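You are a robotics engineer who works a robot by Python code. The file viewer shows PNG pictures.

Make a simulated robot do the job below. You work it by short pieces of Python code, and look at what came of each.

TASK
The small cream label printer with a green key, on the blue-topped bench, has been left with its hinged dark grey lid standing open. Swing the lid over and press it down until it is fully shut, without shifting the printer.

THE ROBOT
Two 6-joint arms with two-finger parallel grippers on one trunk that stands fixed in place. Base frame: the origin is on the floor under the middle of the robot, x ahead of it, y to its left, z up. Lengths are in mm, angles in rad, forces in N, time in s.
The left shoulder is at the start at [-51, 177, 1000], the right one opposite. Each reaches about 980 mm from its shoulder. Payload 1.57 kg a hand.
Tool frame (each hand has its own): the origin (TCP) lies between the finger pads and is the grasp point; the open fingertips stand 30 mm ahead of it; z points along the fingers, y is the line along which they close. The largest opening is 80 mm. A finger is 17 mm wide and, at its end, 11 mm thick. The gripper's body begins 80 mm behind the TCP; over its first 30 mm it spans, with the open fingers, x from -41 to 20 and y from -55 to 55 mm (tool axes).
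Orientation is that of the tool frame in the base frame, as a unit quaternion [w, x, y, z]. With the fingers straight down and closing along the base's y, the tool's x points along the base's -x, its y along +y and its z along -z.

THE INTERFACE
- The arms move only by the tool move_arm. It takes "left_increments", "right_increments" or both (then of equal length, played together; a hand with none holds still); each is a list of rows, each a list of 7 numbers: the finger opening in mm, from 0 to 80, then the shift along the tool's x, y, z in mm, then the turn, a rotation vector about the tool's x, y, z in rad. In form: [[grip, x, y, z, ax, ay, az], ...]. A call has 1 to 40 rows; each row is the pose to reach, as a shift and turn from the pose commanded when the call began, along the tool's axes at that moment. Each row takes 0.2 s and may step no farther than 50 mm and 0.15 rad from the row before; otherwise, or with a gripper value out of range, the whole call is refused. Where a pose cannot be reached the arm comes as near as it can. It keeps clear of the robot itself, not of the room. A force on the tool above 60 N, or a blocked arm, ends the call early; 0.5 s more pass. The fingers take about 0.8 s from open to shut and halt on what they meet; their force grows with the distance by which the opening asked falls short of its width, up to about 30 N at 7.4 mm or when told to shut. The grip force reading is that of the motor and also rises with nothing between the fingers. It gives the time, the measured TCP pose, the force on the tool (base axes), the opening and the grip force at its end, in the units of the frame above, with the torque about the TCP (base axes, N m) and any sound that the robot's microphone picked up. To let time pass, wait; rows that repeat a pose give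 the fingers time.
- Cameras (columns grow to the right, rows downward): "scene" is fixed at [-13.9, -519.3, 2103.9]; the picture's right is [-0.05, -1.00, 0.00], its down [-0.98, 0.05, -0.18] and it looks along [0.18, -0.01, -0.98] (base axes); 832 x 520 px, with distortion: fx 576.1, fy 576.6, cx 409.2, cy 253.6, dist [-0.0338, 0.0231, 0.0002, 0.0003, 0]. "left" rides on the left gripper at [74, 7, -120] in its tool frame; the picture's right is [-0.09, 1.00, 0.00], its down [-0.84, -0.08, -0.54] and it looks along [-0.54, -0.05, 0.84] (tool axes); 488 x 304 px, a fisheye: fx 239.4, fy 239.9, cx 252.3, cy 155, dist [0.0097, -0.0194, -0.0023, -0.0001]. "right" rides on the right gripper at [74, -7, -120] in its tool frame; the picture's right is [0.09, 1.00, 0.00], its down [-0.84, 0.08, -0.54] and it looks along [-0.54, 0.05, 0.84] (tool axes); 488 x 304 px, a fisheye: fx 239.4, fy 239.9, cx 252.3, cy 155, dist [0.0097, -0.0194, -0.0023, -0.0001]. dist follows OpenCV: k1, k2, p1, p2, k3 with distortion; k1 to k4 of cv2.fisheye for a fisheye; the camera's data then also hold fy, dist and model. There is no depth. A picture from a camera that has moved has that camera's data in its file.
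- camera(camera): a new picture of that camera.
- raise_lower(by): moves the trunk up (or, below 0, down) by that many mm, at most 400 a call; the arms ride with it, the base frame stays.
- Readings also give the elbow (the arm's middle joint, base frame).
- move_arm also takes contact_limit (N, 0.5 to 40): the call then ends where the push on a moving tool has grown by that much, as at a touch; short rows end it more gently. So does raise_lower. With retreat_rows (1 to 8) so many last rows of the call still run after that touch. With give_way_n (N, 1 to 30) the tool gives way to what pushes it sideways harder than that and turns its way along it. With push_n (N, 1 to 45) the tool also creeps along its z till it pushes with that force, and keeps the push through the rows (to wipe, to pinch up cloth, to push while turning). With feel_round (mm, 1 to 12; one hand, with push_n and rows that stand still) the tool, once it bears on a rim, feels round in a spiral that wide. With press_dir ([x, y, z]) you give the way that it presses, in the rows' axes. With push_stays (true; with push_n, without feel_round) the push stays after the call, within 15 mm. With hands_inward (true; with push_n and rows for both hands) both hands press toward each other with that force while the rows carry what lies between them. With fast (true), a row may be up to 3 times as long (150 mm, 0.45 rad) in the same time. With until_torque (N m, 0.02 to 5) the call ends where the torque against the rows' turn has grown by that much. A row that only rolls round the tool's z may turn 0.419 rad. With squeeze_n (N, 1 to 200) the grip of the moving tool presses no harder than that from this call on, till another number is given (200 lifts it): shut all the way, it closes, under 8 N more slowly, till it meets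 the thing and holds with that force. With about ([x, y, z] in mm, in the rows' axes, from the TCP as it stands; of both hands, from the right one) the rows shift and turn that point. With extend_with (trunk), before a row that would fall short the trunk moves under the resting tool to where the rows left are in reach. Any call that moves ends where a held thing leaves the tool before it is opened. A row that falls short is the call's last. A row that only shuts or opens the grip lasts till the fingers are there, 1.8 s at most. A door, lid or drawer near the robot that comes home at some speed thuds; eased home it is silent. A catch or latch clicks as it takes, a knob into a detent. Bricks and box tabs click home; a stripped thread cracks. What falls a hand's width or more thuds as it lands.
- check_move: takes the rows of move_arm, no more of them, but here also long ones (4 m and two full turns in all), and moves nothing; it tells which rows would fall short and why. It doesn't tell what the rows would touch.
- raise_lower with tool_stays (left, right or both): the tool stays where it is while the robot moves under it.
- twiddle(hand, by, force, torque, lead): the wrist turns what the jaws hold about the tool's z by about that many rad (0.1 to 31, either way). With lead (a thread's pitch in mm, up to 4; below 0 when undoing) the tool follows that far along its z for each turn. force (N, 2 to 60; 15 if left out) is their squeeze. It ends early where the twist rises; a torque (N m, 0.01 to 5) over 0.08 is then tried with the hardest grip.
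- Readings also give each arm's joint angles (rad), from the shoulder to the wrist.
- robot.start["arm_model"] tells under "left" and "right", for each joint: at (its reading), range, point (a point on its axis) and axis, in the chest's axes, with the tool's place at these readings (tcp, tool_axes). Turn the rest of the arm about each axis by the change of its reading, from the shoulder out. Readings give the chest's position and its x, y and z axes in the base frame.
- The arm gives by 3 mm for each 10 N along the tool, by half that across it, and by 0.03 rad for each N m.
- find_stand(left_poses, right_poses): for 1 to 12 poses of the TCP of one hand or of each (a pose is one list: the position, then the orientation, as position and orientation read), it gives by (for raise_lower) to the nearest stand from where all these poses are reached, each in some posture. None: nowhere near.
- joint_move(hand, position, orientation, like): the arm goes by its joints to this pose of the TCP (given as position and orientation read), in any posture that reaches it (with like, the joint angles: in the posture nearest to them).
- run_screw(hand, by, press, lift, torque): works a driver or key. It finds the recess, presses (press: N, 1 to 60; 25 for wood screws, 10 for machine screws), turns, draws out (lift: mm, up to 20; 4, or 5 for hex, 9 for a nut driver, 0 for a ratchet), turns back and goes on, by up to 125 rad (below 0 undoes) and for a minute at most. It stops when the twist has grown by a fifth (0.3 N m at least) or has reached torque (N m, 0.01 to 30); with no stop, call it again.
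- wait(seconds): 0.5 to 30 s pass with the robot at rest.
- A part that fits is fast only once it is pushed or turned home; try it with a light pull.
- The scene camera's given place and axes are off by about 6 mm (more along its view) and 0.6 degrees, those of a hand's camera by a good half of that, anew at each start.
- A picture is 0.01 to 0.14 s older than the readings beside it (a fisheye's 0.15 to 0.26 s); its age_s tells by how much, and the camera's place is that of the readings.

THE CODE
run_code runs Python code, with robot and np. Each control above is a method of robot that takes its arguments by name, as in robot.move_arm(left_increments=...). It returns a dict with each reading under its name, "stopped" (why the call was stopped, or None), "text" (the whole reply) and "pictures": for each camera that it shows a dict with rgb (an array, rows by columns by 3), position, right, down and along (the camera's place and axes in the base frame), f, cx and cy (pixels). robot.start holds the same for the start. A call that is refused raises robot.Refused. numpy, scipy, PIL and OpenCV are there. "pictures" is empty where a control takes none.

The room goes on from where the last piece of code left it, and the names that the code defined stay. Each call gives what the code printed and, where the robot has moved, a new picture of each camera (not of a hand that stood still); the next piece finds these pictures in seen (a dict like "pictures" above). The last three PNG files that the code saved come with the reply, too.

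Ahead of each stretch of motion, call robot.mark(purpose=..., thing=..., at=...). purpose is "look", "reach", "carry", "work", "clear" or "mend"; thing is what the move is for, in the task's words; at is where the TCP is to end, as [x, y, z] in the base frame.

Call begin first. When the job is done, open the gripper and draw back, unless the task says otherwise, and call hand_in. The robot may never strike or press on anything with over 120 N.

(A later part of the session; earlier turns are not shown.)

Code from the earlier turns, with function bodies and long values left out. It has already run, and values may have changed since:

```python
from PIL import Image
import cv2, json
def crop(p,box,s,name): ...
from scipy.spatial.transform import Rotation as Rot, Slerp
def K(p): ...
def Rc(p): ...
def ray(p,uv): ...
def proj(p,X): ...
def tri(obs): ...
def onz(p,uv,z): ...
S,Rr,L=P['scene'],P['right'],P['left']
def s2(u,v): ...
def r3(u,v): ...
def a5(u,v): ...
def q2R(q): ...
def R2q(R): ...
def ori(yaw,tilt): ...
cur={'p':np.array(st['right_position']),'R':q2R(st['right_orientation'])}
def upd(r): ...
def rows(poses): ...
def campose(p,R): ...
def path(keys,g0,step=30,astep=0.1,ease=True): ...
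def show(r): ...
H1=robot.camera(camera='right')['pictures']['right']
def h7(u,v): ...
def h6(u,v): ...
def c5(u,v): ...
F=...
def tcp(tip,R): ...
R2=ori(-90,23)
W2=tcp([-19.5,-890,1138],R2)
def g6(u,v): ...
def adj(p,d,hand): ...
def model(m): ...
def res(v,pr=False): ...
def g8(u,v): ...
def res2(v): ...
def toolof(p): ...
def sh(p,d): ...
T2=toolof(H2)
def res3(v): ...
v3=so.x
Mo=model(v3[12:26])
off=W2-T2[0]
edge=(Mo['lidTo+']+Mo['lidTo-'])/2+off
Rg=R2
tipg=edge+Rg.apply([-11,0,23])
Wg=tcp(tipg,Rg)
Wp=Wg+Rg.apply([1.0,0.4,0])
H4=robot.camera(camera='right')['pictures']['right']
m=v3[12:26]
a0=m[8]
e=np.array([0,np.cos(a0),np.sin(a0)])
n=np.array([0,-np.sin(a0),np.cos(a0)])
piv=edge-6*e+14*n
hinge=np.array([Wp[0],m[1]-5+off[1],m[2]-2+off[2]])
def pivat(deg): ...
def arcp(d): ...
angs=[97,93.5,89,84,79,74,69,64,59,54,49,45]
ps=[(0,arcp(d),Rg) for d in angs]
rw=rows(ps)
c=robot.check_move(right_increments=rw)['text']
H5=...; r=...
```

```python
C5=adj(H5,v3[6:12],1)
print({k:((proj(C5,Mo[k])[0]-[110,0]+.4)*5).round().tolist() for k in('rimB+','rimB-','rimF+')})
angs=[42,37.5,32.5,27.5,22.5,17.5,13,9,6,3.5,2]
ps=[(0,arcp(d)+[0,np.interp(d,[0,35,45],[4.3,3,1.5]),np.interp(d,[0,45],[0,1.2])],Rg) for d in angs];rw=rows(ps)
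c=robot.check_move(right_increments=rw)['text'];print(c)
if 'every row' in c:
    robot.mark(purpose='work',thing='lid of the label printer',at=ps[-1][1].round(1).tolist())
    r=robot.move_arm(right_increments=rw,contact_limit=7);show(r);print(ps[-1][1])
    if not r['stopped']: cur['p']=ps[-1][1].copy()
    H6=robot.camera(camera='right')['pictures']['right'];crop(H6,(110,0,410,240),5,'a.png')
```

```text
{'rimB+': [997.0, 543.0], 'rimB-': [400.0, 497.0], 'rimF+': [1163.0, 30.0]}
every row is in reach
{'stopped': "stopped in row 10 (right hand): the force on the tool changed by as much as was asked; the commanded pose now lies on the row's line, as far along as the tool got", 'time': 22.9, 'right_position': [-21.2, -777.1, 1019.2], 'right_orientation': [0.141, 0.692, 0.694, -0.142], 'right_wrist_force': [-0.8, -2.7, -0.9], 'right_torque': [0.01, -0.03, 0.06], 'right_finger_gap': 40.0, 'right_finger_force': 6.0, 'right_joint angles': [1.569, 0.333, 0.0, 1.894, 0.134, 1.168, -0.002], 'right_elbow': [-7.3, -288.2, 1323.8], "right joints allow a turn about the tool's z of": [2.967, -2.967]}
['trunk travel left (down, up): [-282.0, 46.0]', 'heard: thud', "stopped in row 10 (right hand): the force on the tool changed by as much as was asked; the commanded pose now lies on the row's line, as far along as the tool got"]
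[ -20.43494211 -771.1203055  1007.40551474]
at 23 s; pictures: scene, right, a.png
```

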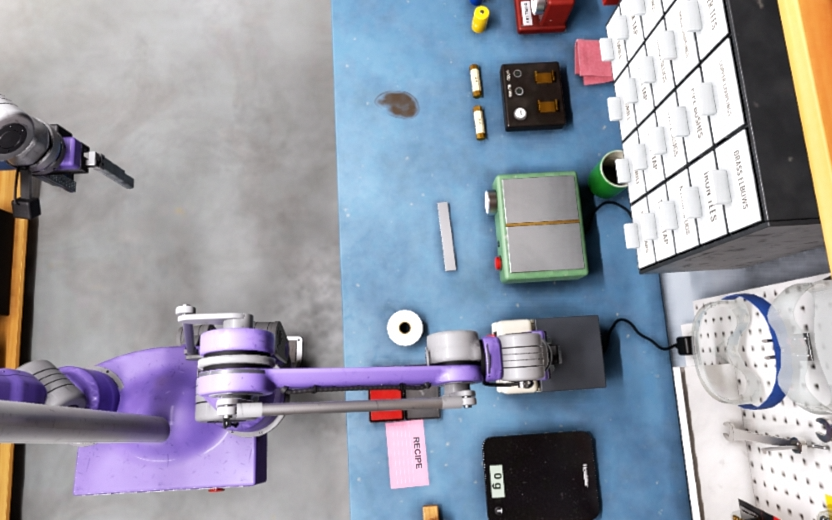

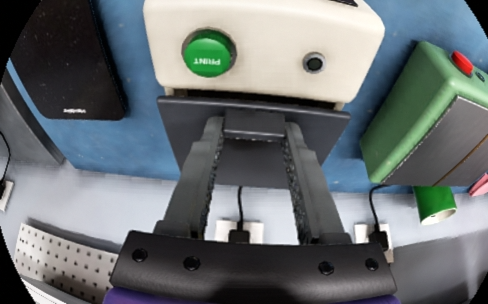

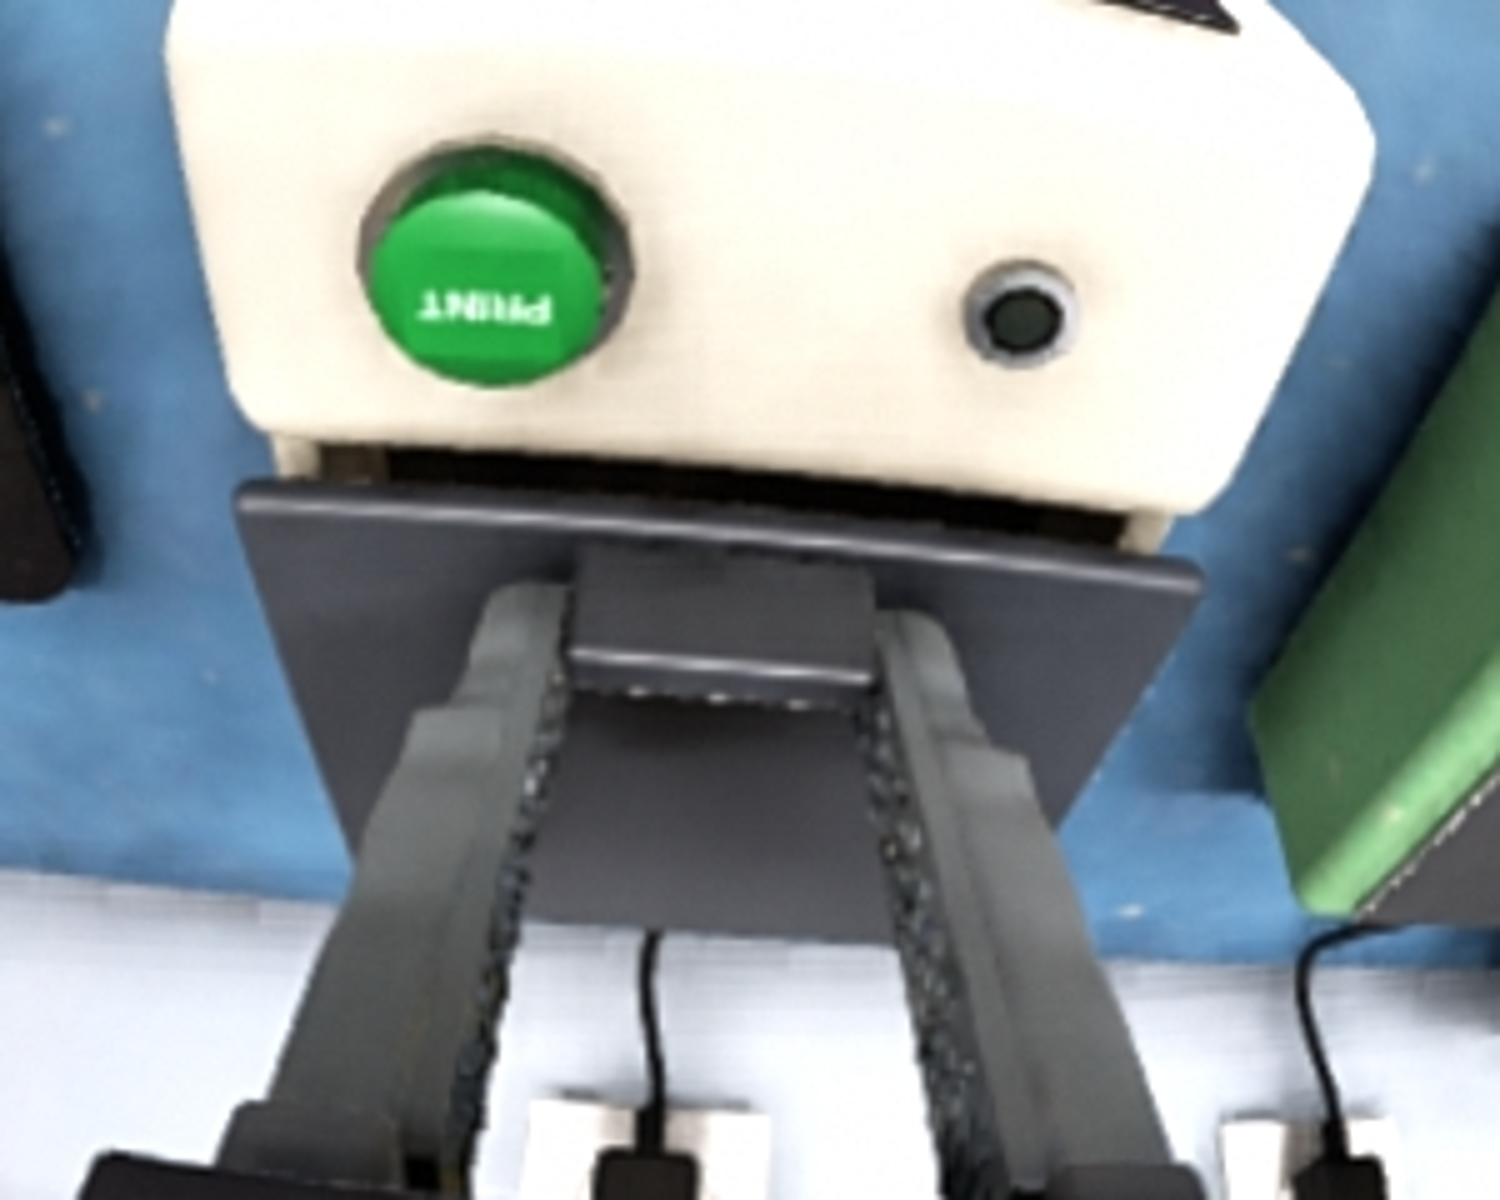

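```python
S6=seen['scene']
A=Image.fromarray(S['rgb']).crop((460,295,660,410)).resize((1400,805),Image.BICUBIC);B=Image.fromarray(S6['rgb']).crop((460,295,660,410)).resize((1400,805),Image.BICUBIC)
Image.fromarray(np.vstack([np.array(A),np.array(B)])).save('b.png')
def k5(u,v): return (110+u/5-.4,v/5-.4)
C6=adj(H6,v3[6:12],1);print(toolof(H6)[0])
def pair(C,u1,u2,w):
    zs=np.arange(930,1080,.25)
    d=[np.linalg.norm(onz(C,u1,z)-onz(C,u2,z)) for z in zs];z=zs[np.argmin(abs(np.array(d)-w))]
    return onz(C,u1,z),onz(C,u2,z)
print('lid edge mid',pair(C6,k5(234,497),k5(1205,578),139.4))
print('rim',pair(C6,k5(272,445),k5(1172,525),139.4))
print('rim5',pair(C5,k5(408,482),k5(1005,528),139.4))
print('lid5',pair(C5,k5(186,535),k5(1254,620),139.4))
print('led',tri([(C6,k5(1021,315)),(adj(H1,v3[6:12],1),F['led'][1])]),'key',tri([(C6,k5(489,290)),(adj(H1,v3[6:12],1),F['key'][1])]))
print(r['text'])
```

```text
[ -20.99856712 -776.3981102  1018.45244147]
lid edge mid (array([ -90.8, -774.2,  981. ]), array([  48.7, -773.5,  981. ]))
rim (array([ -90.5, -778.3,  965. ]), array([  48.8, -778.3,  965. ]))
rim5 (array([ -90.7, -898.4,  962.5]), array([  48.7, -897.4,  962.5]))
lid5 (array([ -90.3, -815.4, 1062.8]), array([  49.1, -814.9, 1062.8]))
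led (array([   9.1, -734. ,  982.4]), [0.0, 0.0]) key (array([ -50.3, -733.4,  989.2]), [0.0, 0.0])
time: 22.9
left_position: [282.2, -54.0, 1273.3]
left_orientation: [-0.001, 0.0, 1.0, 0.0]
left_wrist_force: [-0.7, 1.1, 0.1]
left_torque: [0.0, -0.02, -0.02]
left_finger_gap: 80.1
left_finger_force: 0.0
left_joint angles: [-0.721, -0.01, 0.0, 0.923, -0.089, 1.47, 0.724]
left_elbow: [-4.8, 177.1, 1343.4]
right_position: [-21.2, -777.1, 1019.2]
right_orientation: [0.141, 0.692, 0.694, -0.142]
right_wrist_force: [-0.8, -2.7, -0.9]
right_torque: [0.01, -0.03, 0.06]
right_finger_gap: 40.0
right_finger_force: 6.0
right_joint angles: [1.569, 0.333, 0.0, 1.894, 0.134, 1.168, -0.002]
right_elbow: [-7.3, -288.2, 1323.8]
right joints allow a turn about the tool's z of: [2.967, -2.967]
trunk travel left (down, up): [-282.0, 46.0]
chest position: [-80.5, 0.1, 1004.6]
chest axes: [[0.9908, 0.0, -0.135], [0.0, 1.0, 0.0004], [0.135, -0.0004, 0.9908]]
heard: thud
stopped in row 10 (right hand): the force on the tool changed by as much as was asked; the commanded pose now lies on the row's line, as far along as the tool got
at 23 s; pictures: b.png
```

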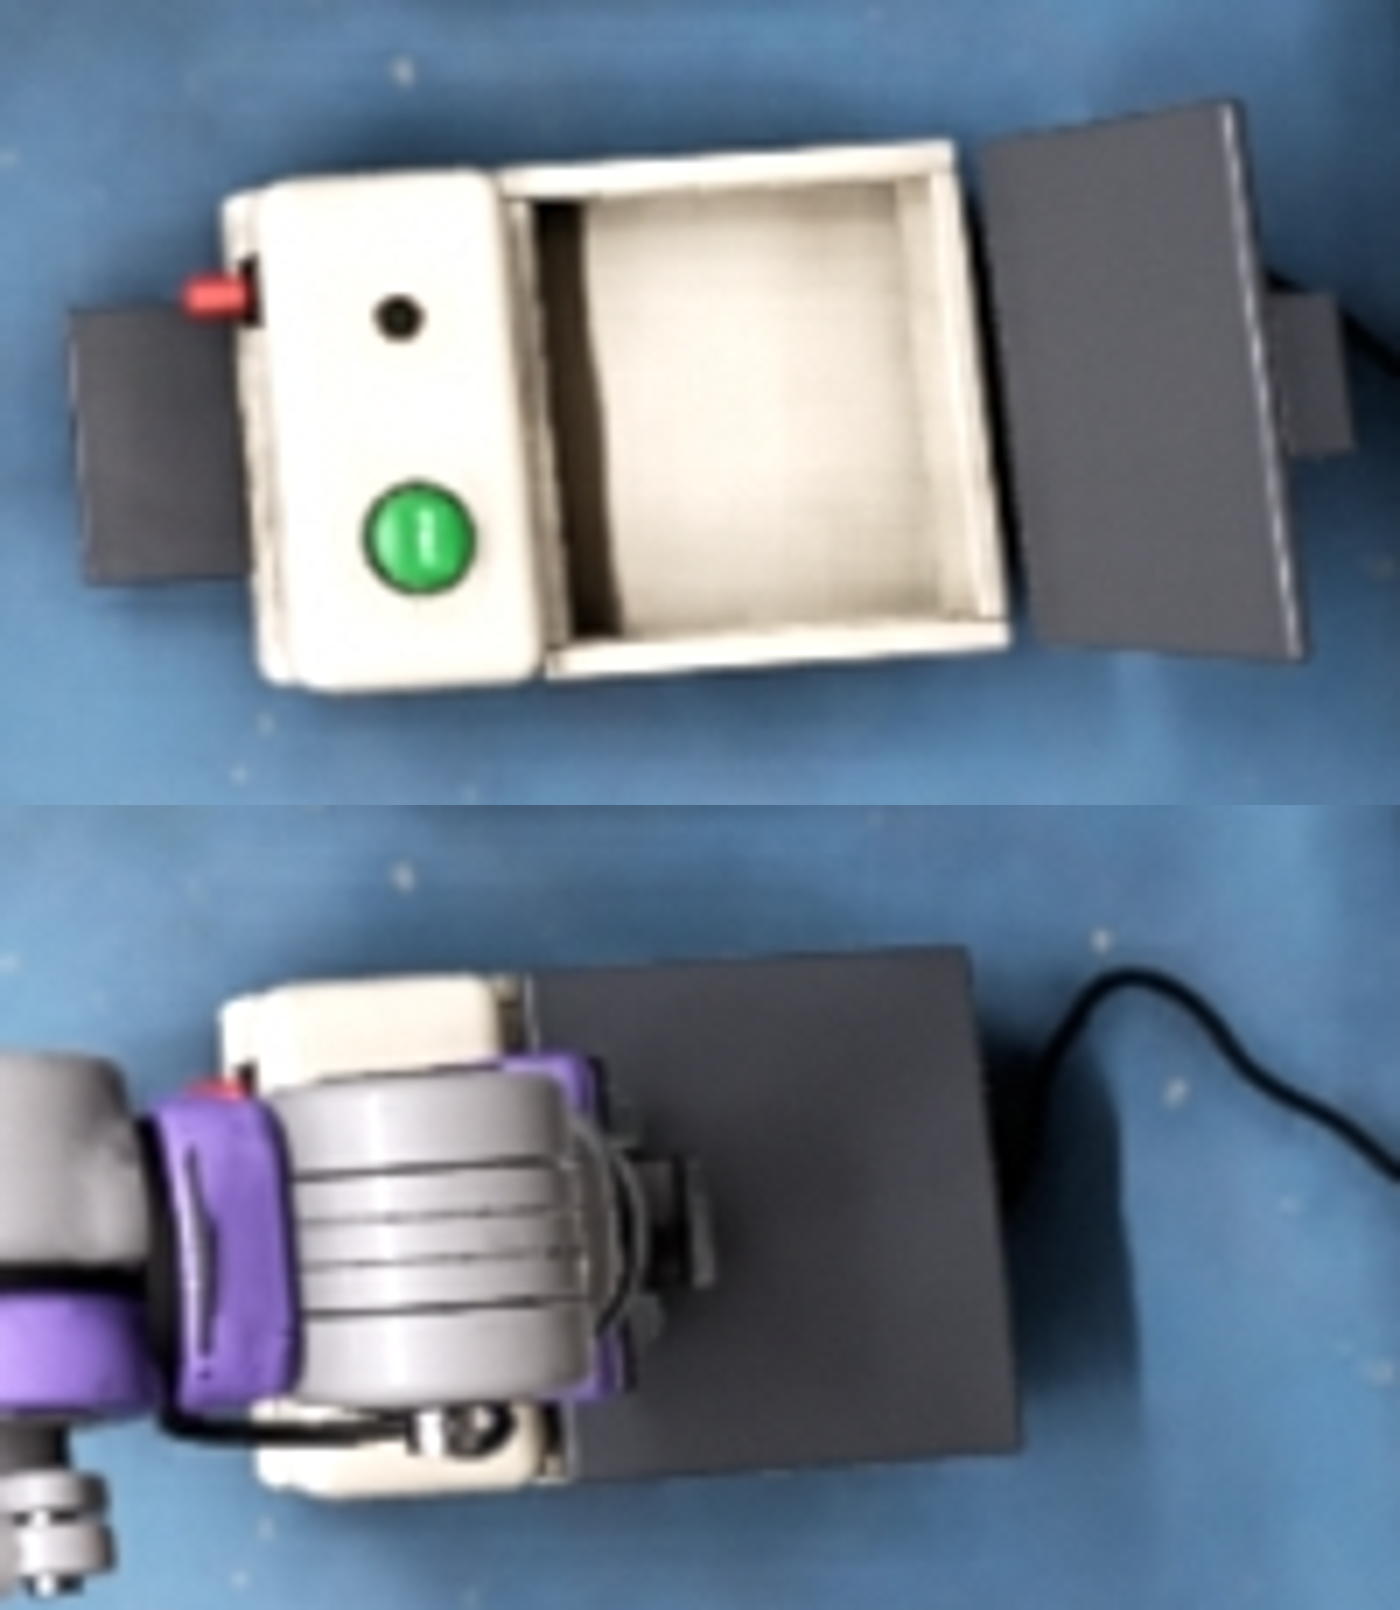

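```python
cur['p']=ps[8][1].copy();p0=cur['p'].copy();print(p0)
dz=[2,4,6,8,10,11.5,13,14.5,16,17.5,19,20.5]
ps2=[(0,p0+[0,-min(2,d*.5),-d],Rg) for d in dz]
robot.mark(purpose='work',thing='lid of the label printer',at=[-20.5,-775,1003])
r=robot.move_arm(right_increments=rows(ps2),contact_limit=16);show(r)
H7=robot.camera(camera='right')['pictures']['right'];crop(H7,(110,0,410,240),5,'a.png')
```

```text
[ -20.42629173 -773.43147277 1016.06286094]
{'stopped': "stopped in row 7 (right hand): the force on the tool changed by as much as was asked; the commanded pose now lies on the row's line, as far along as the tool got", 'time': 24.8, 'right_position': [-20.1, -774.5, 1015.5], 'right_orientation': [0.143, 0.693, 0.693, -0.142], 'right_wrist_force': [-0.6, 1.5, 2.8], 'right_torque': [-0.05, -0.07, -0.06], 'right_finger_gap': 40.0, 'right_finger_force': 5.8, 'right_joint angles': [1.569, 0.337, 0.0, 1.909, 0.134, 1.166, 0.003], 'right_elbow': [-7.0, -289.7, 1320.4], "right joints allow a turn about the tool's z of": [2.967, -2.967]}
['trunk travel left (down, up): [-282.0, 45.0]', "stopped in row 7 (right hand): the force on the tool changed by as much as was asked; the commanded pose now lies on the row's line, as far along as the tool got"]
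at 25 s; pictures: scene, right, a.png
```

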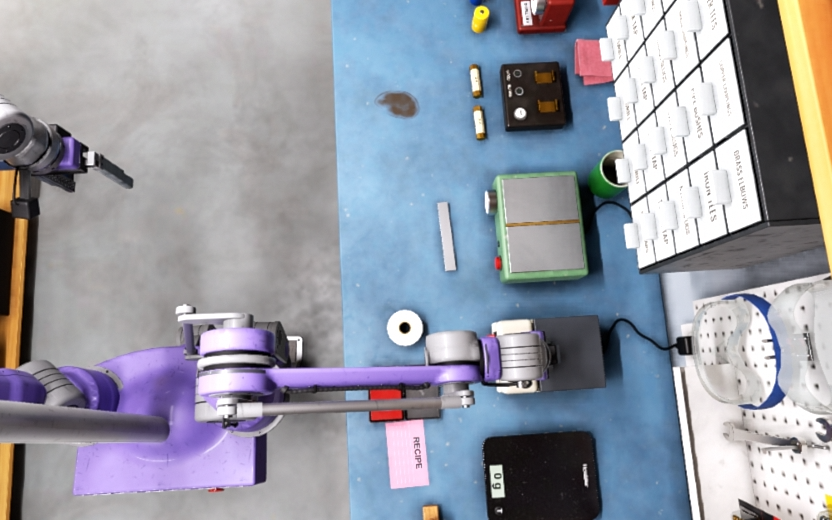

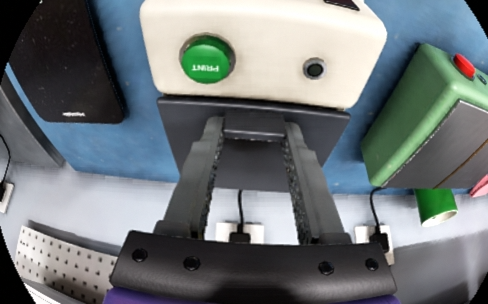

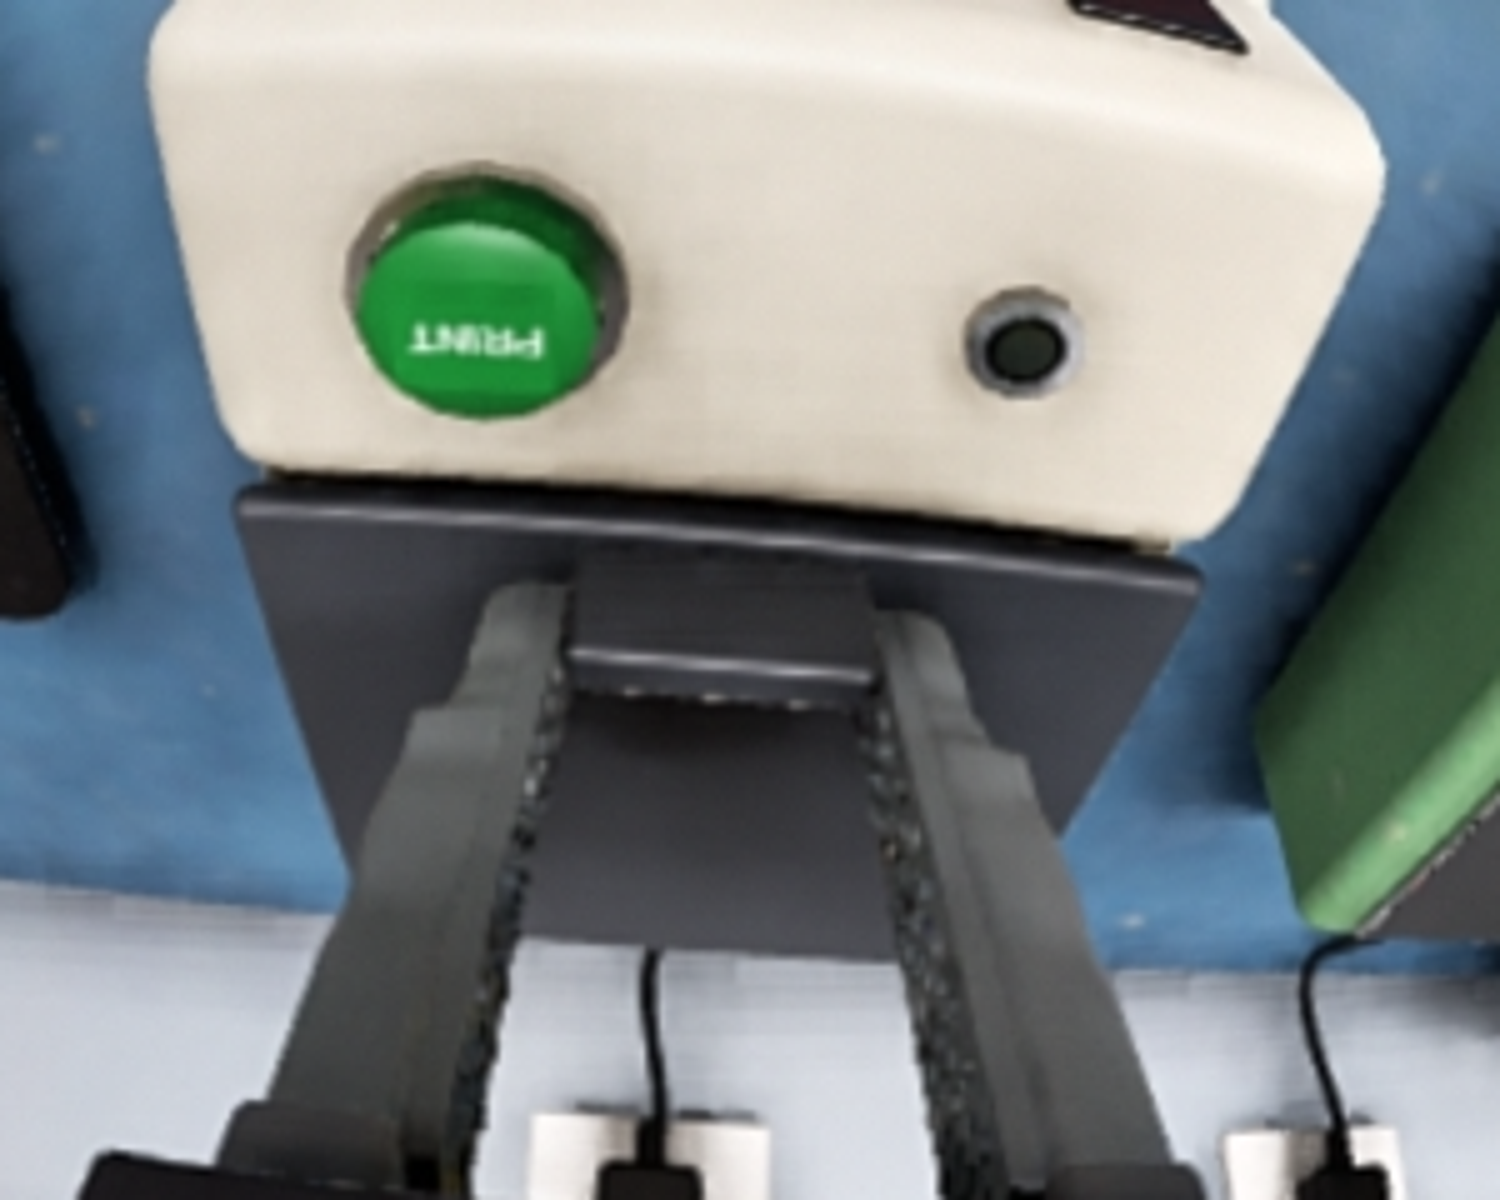

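```python
from scipy.ndimage import map_coordinates, gaussian_filter1d
def avg(cam,n=6):
    pp=[robot.camera(camera=cam)['pictures'][cam] for _ in range(n)];c=dict(pp[-1]);c['rgb']=np.mean([p['rgb'] for p in pp],0).astype(np.uint8);return c
H7=avg('right');S7=avg('scene');C7=adj(H7,v3[6:12],1)
def edgepts(p,a,b,n=14,w=3):
    im=p['rgb'].astype(float);a,b=np.array(a),np.array(b);d=(b-a)/np.linalg.norm(b-a);nn=np.array([-d[1],d[0]]);out=[]
    s=np.arange(-w,w+.01,.1)
    for t in np.linspace(0,1,n):
        c=a+t*(b-a);q=c+s[:,None]*nn
        pr=np.array([np.mean([map_coordinates(im[...,k],[q[:,1]+o*d[1],q[:,0]+o*d[0]],order=1) for o in(-1,0,1)],0) for k in range(3)])
        g=np.linalg.norm(gaussian_filter1d(pr,5,axis=1,order=1),axis=0);out.append(q[np.argmax(g)])
    return np.array(out)
def plane(C,pts):
    D=np.array([ray(C,u)[1] for u in pts]);U,s,V=np.linalg.svd(D);return V[2],s[2]/np.sqrt(len(D))*239
eL=edgepts(H7,k5(243,535),k5(348,865));eR=edgepts(H7,k5(1190,615),k5(1072,820));eB=edgepts(H7,k5(540,940),k5(880,958))
nL,a=plane(C7,eL);nR,b=plane(C7,eR);d=np.cross(nL,nR);d/=np.linalg.norm(d);d*=np.sign(d[1]);print('lid dir',d,np.degrees(np.arcsin(d[2])),a,b)
f1,f2=pair(C7,k5(236,508),k5(1203,586),139.4);print('front top',f1,f2)
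fm=(f1+f2)/2
for z in(966,970,974,978,982):
    bp=onz(C7,eB[9],z);print(z,bp,'len',round(np.hypot(bp[1]-fm[1],bp[2]-fm[2]),1),'ang',round(np.degrees(np.arctan2(fm[2]-z,fm[1]-bp[1])),1))
CS=adj(S7,v3[:6],0)
sB=edgepts(S7,(598.6,322),(604.8,382));print(sB[7])
nS,_=plane(CS,sB);o,dd=ray(C7,eB[9]);t=(nS@(CS['position']-o))/(nS@dd);print('back top edge',o+t*dd)
crop(S7,(460,295,660,410),7,'b.png')
```

```text
lid dir [0.00222954 0.99999191 0.00334788] 0.19182000199123347 0.0746838265665984 0.08821798959664305
front top [ -90.7 -774.2  977.5] [  48.6 -773.5  977.5]
966 [   4.4 -927.8  966. ] len 154.4 ang 4.3
970 [   3.4 -919.4  970. ] len 145.7 ang 2.9
974 [   2.4 -911.   974. ] len 137.2 ang 1.5
978 [   1.4 -902.7  978. ] len 128.9 ang -0.2
982 [ 4.000e-01 -8.943e+02  9.820e+02] len 120.5 ang -2.1
[602.03793189 354.2974137 ]
back top edge [   1.02887468 -899.65228363  979.44880913]
at 25 s; pictures: b.png
```

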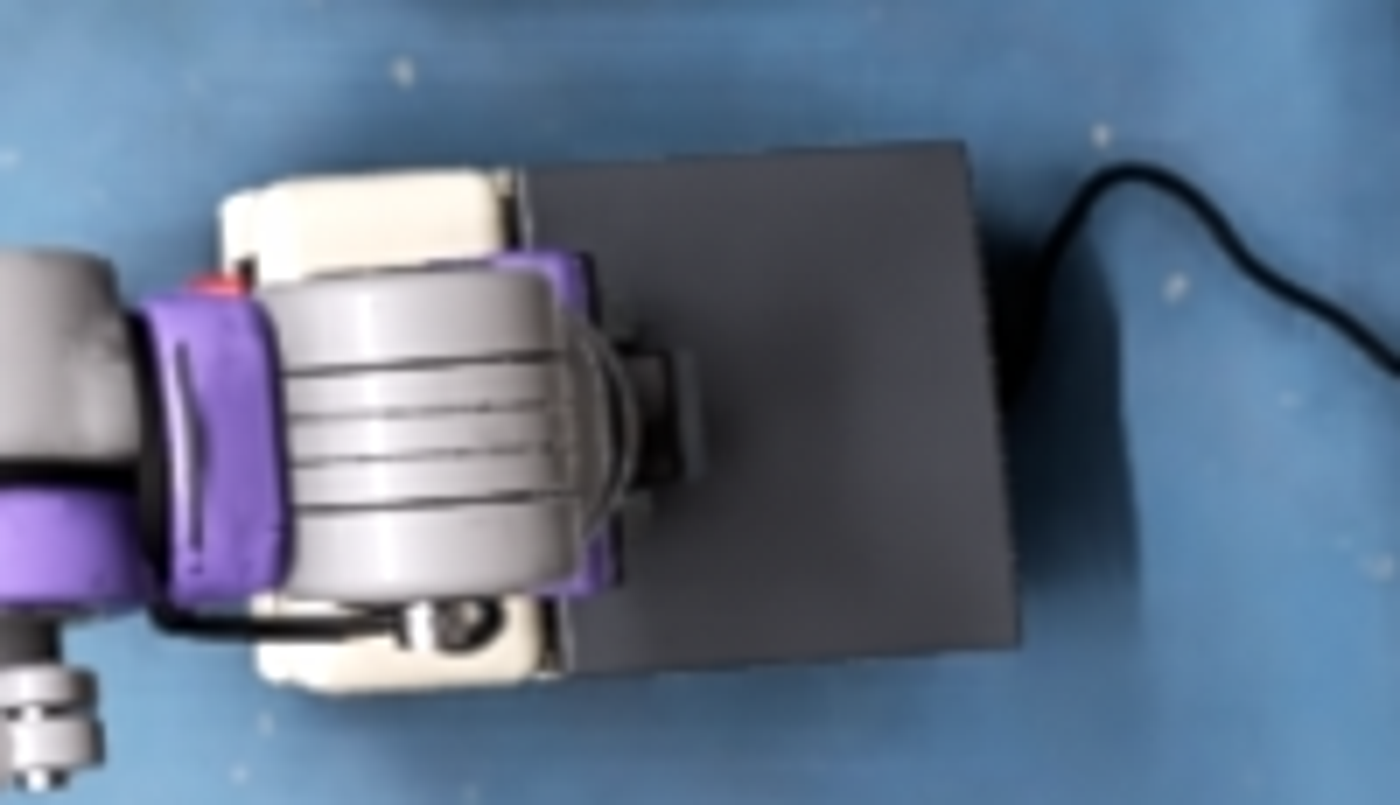

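```python
upd(r);p0=cur['p'].copy();R0=cur['R']
We=np.array([-20,-670,1150.])
ps3=[(56,p0,R0)]+path([(64,p0+[0,12,45],R0),(80,We,R0)],56,step=26)
rw=rows(ps3)
c=robot.check_move(right_increments=rw)['text'];print(c,len(rw))
if 'every row' in c:
    robot.mark(purpose='clear',thing='lid of the label printer',at=We.tolist())
    r=robot.move_arm(right_increments=rw);upd(r);show(r)
    H8=avg('right');S8=avg('scene');crop(H8,(150,20,360,200),7,'a.png')
    A=Image.fromarray(S['rgb']).crop((460,295,660,410)).resize((1400,805),Image.BICUBIC);B=Image.fromarray(S8['rgb']).crop((460,295,660,410)).resize((1400,805),Image.BICUBIC)
    Image.fromarray(np.vstack([np.array(A),np.array(B)])).save('b.png')
```

```text
every row is in reach 10
{'stopped': None, 'time': 27.5, 'right_position': [-18.3, -674.7, 1147.8], 'right_orientation': [0.142, 0.692, 0.693, -0.141], 'right_wrist_force': [0.9, 0.0, -0.2], 'right_torque': [-0.03, -0.01, 0.01], 'right_finger_gap': 79.9, 'right_finger_force': 0.1, 'right_joint angles': [1.607, -0.017, 0.0, 1.546, 0.15, 1.173, -0.04], 'right_elbow': [-6.4, -173.2, 1338.1], "right joints allow a turn about the tool's z of": [2.967, -2.967]}
['trunk travel left (down, up): [-282.0, 45.0]']
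at 28 s; pictures: scene, right, a.png, b.png
```

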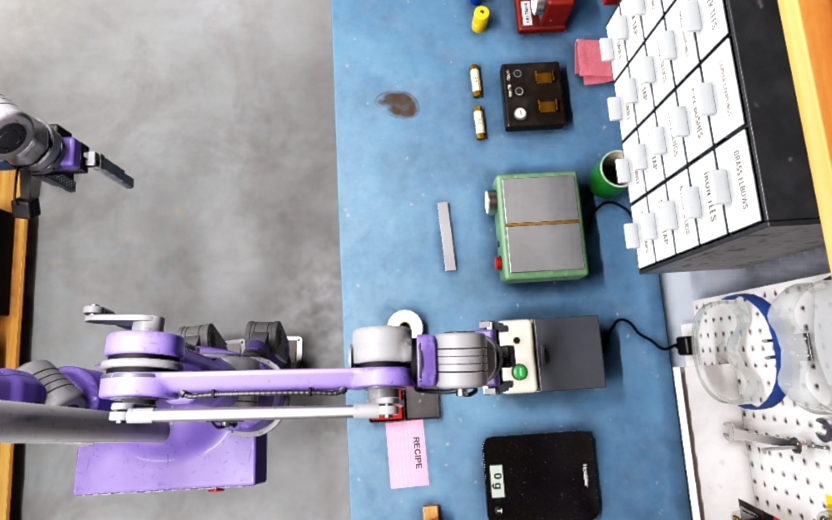

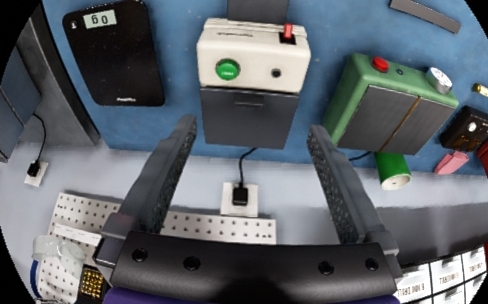

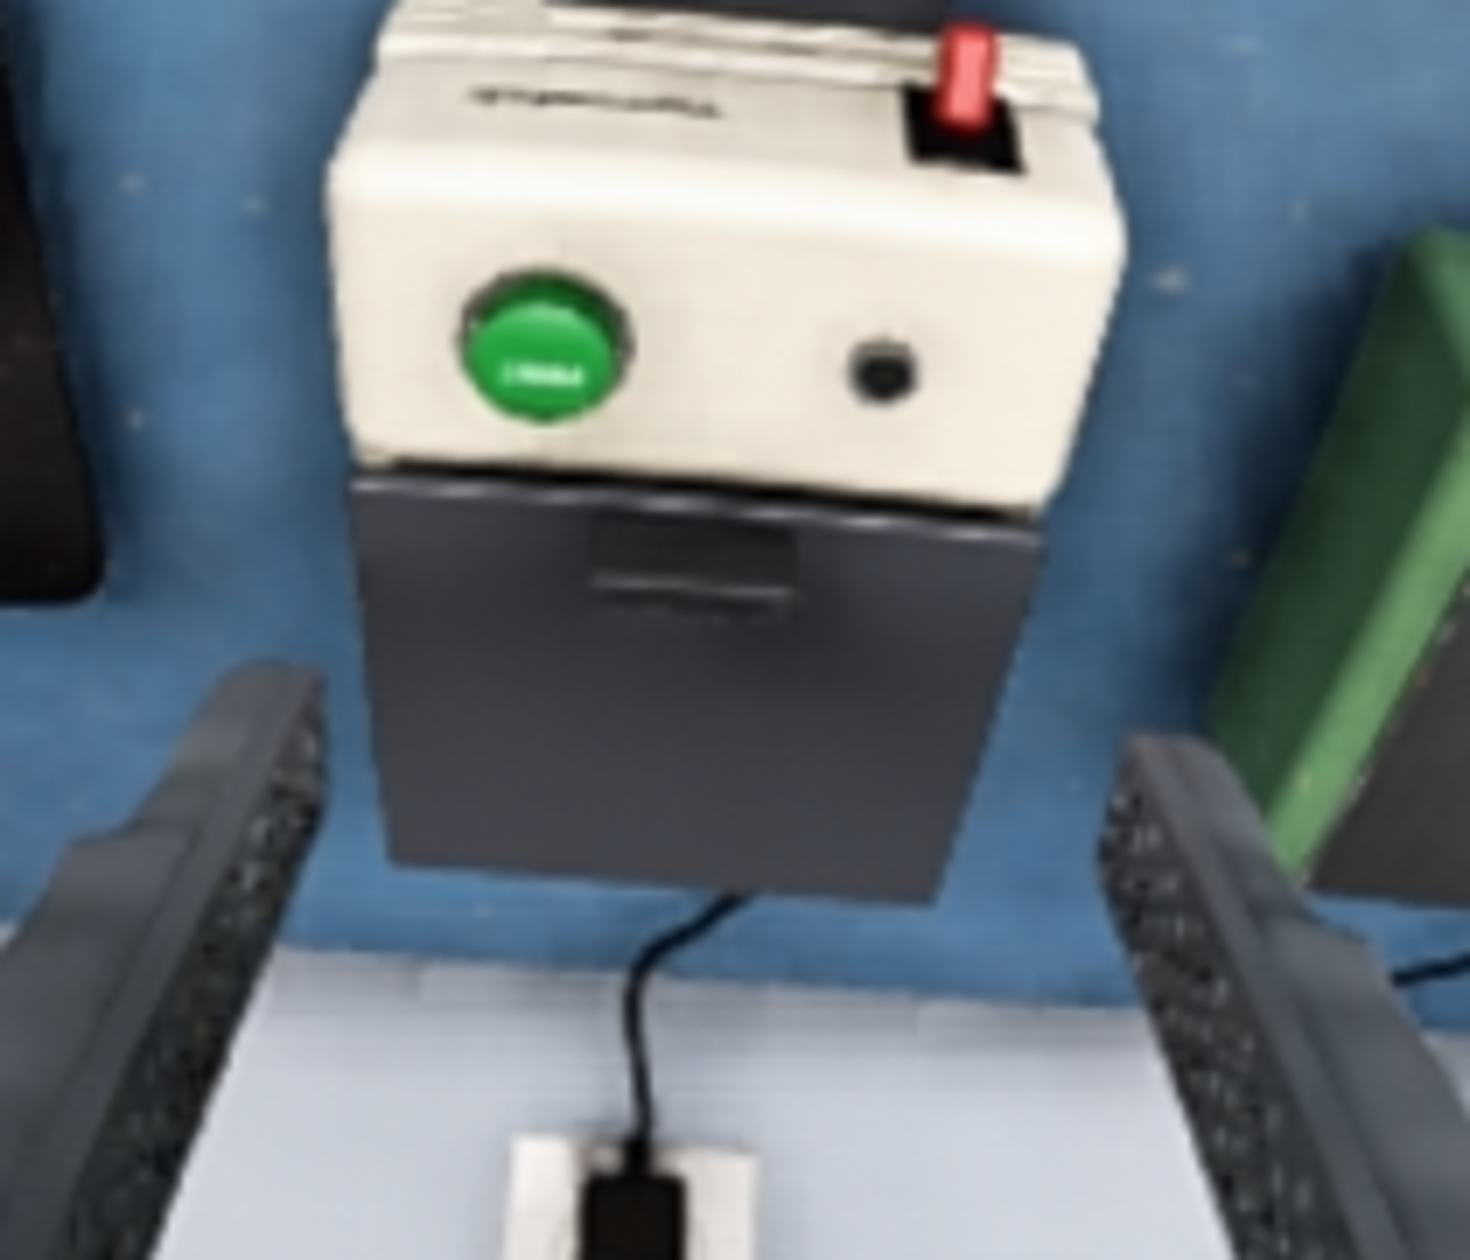

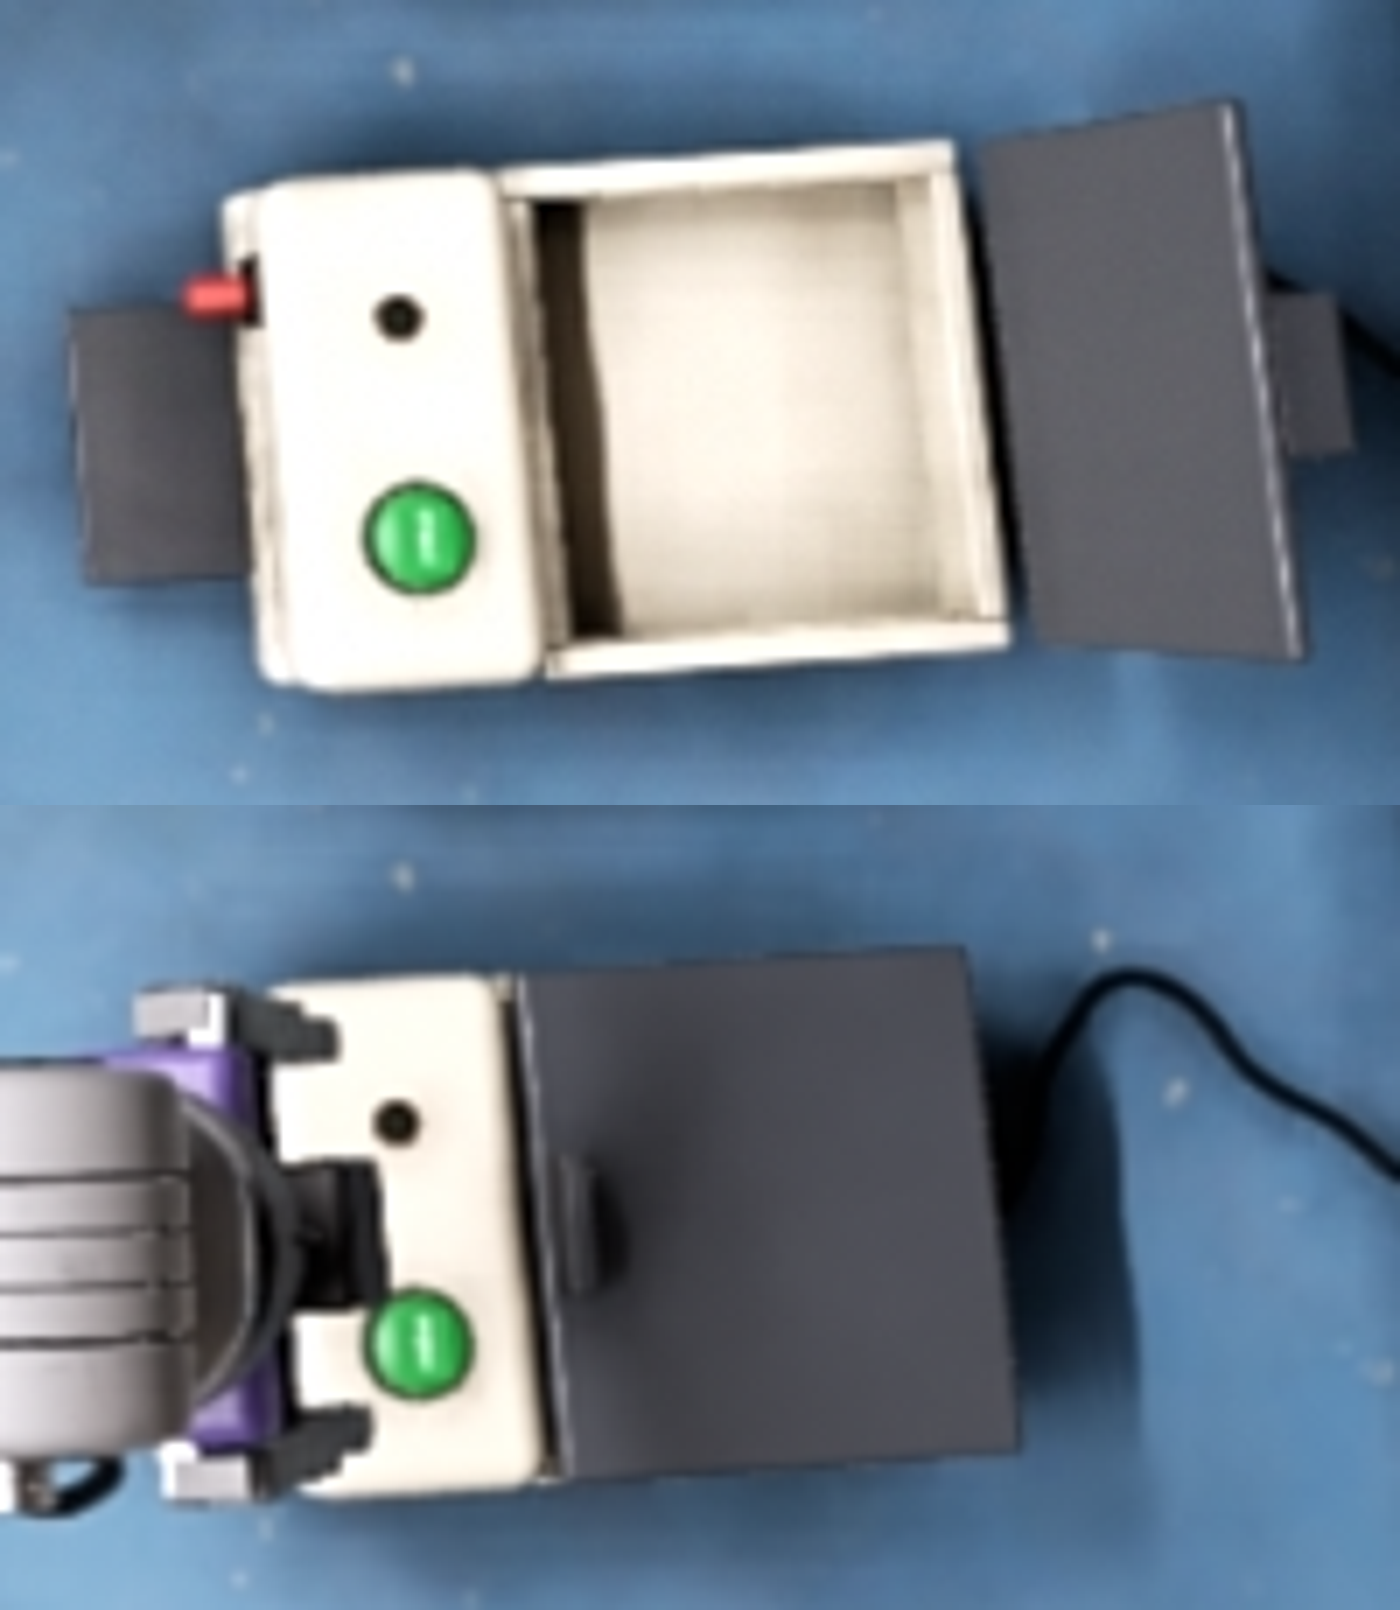

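```python
def m7(u,v): return (150+u/7-.43,20+v/7-.43)
C8=adj(H8,v3[6:12],1)
eL=edgepts(H8,m7(354,520),m7(386,835),20);eR=edgepts(H8,m7(1038,575),m7(942,880),20)
nL,a=plane(C8,eL);nR,b=plane(C8,eR);d=np.cross(nL,nR);d/=np.linalg.norm(d);d*=np.sign(d[1]);print('lid angle',np.degrees(np.arcsin(d[2])),a,b)
def keyc(p):
    im=p['rgb'][360:386,507:533].astype(float);w=np.clip(im[...,1]-im[...,0]-30,0,40);yy,xx=np.mgrid[360:386,507:533];return np.array([(w*xx).sum(),(w*yy).sum()])/w.sum()
print('key shift mm',onz(S,keyc(S8),988)-onz(S,keyc(S),988))
print(pair(C8,m7(351,484),m7(1047,541),139.4),pair(C8,m7(388,862),m7(935,905),139.4))
```

```text
lid angle 0.08494381031197044 0.21255874818120987 0.0796116436310282
key shift mm [-0.3  0.3  0. ]
(array([ -90.9, -776.8,  974.8]), array([  48.5, -776.8,  974.8])) (array([ -91.6, -898.7,  977.5]), array([  47.8, -899.3,  977.5]))
at 28 s; pictures: none, as the robot has not moved
```

Request:
hand_in()

```text
Handed in.
```

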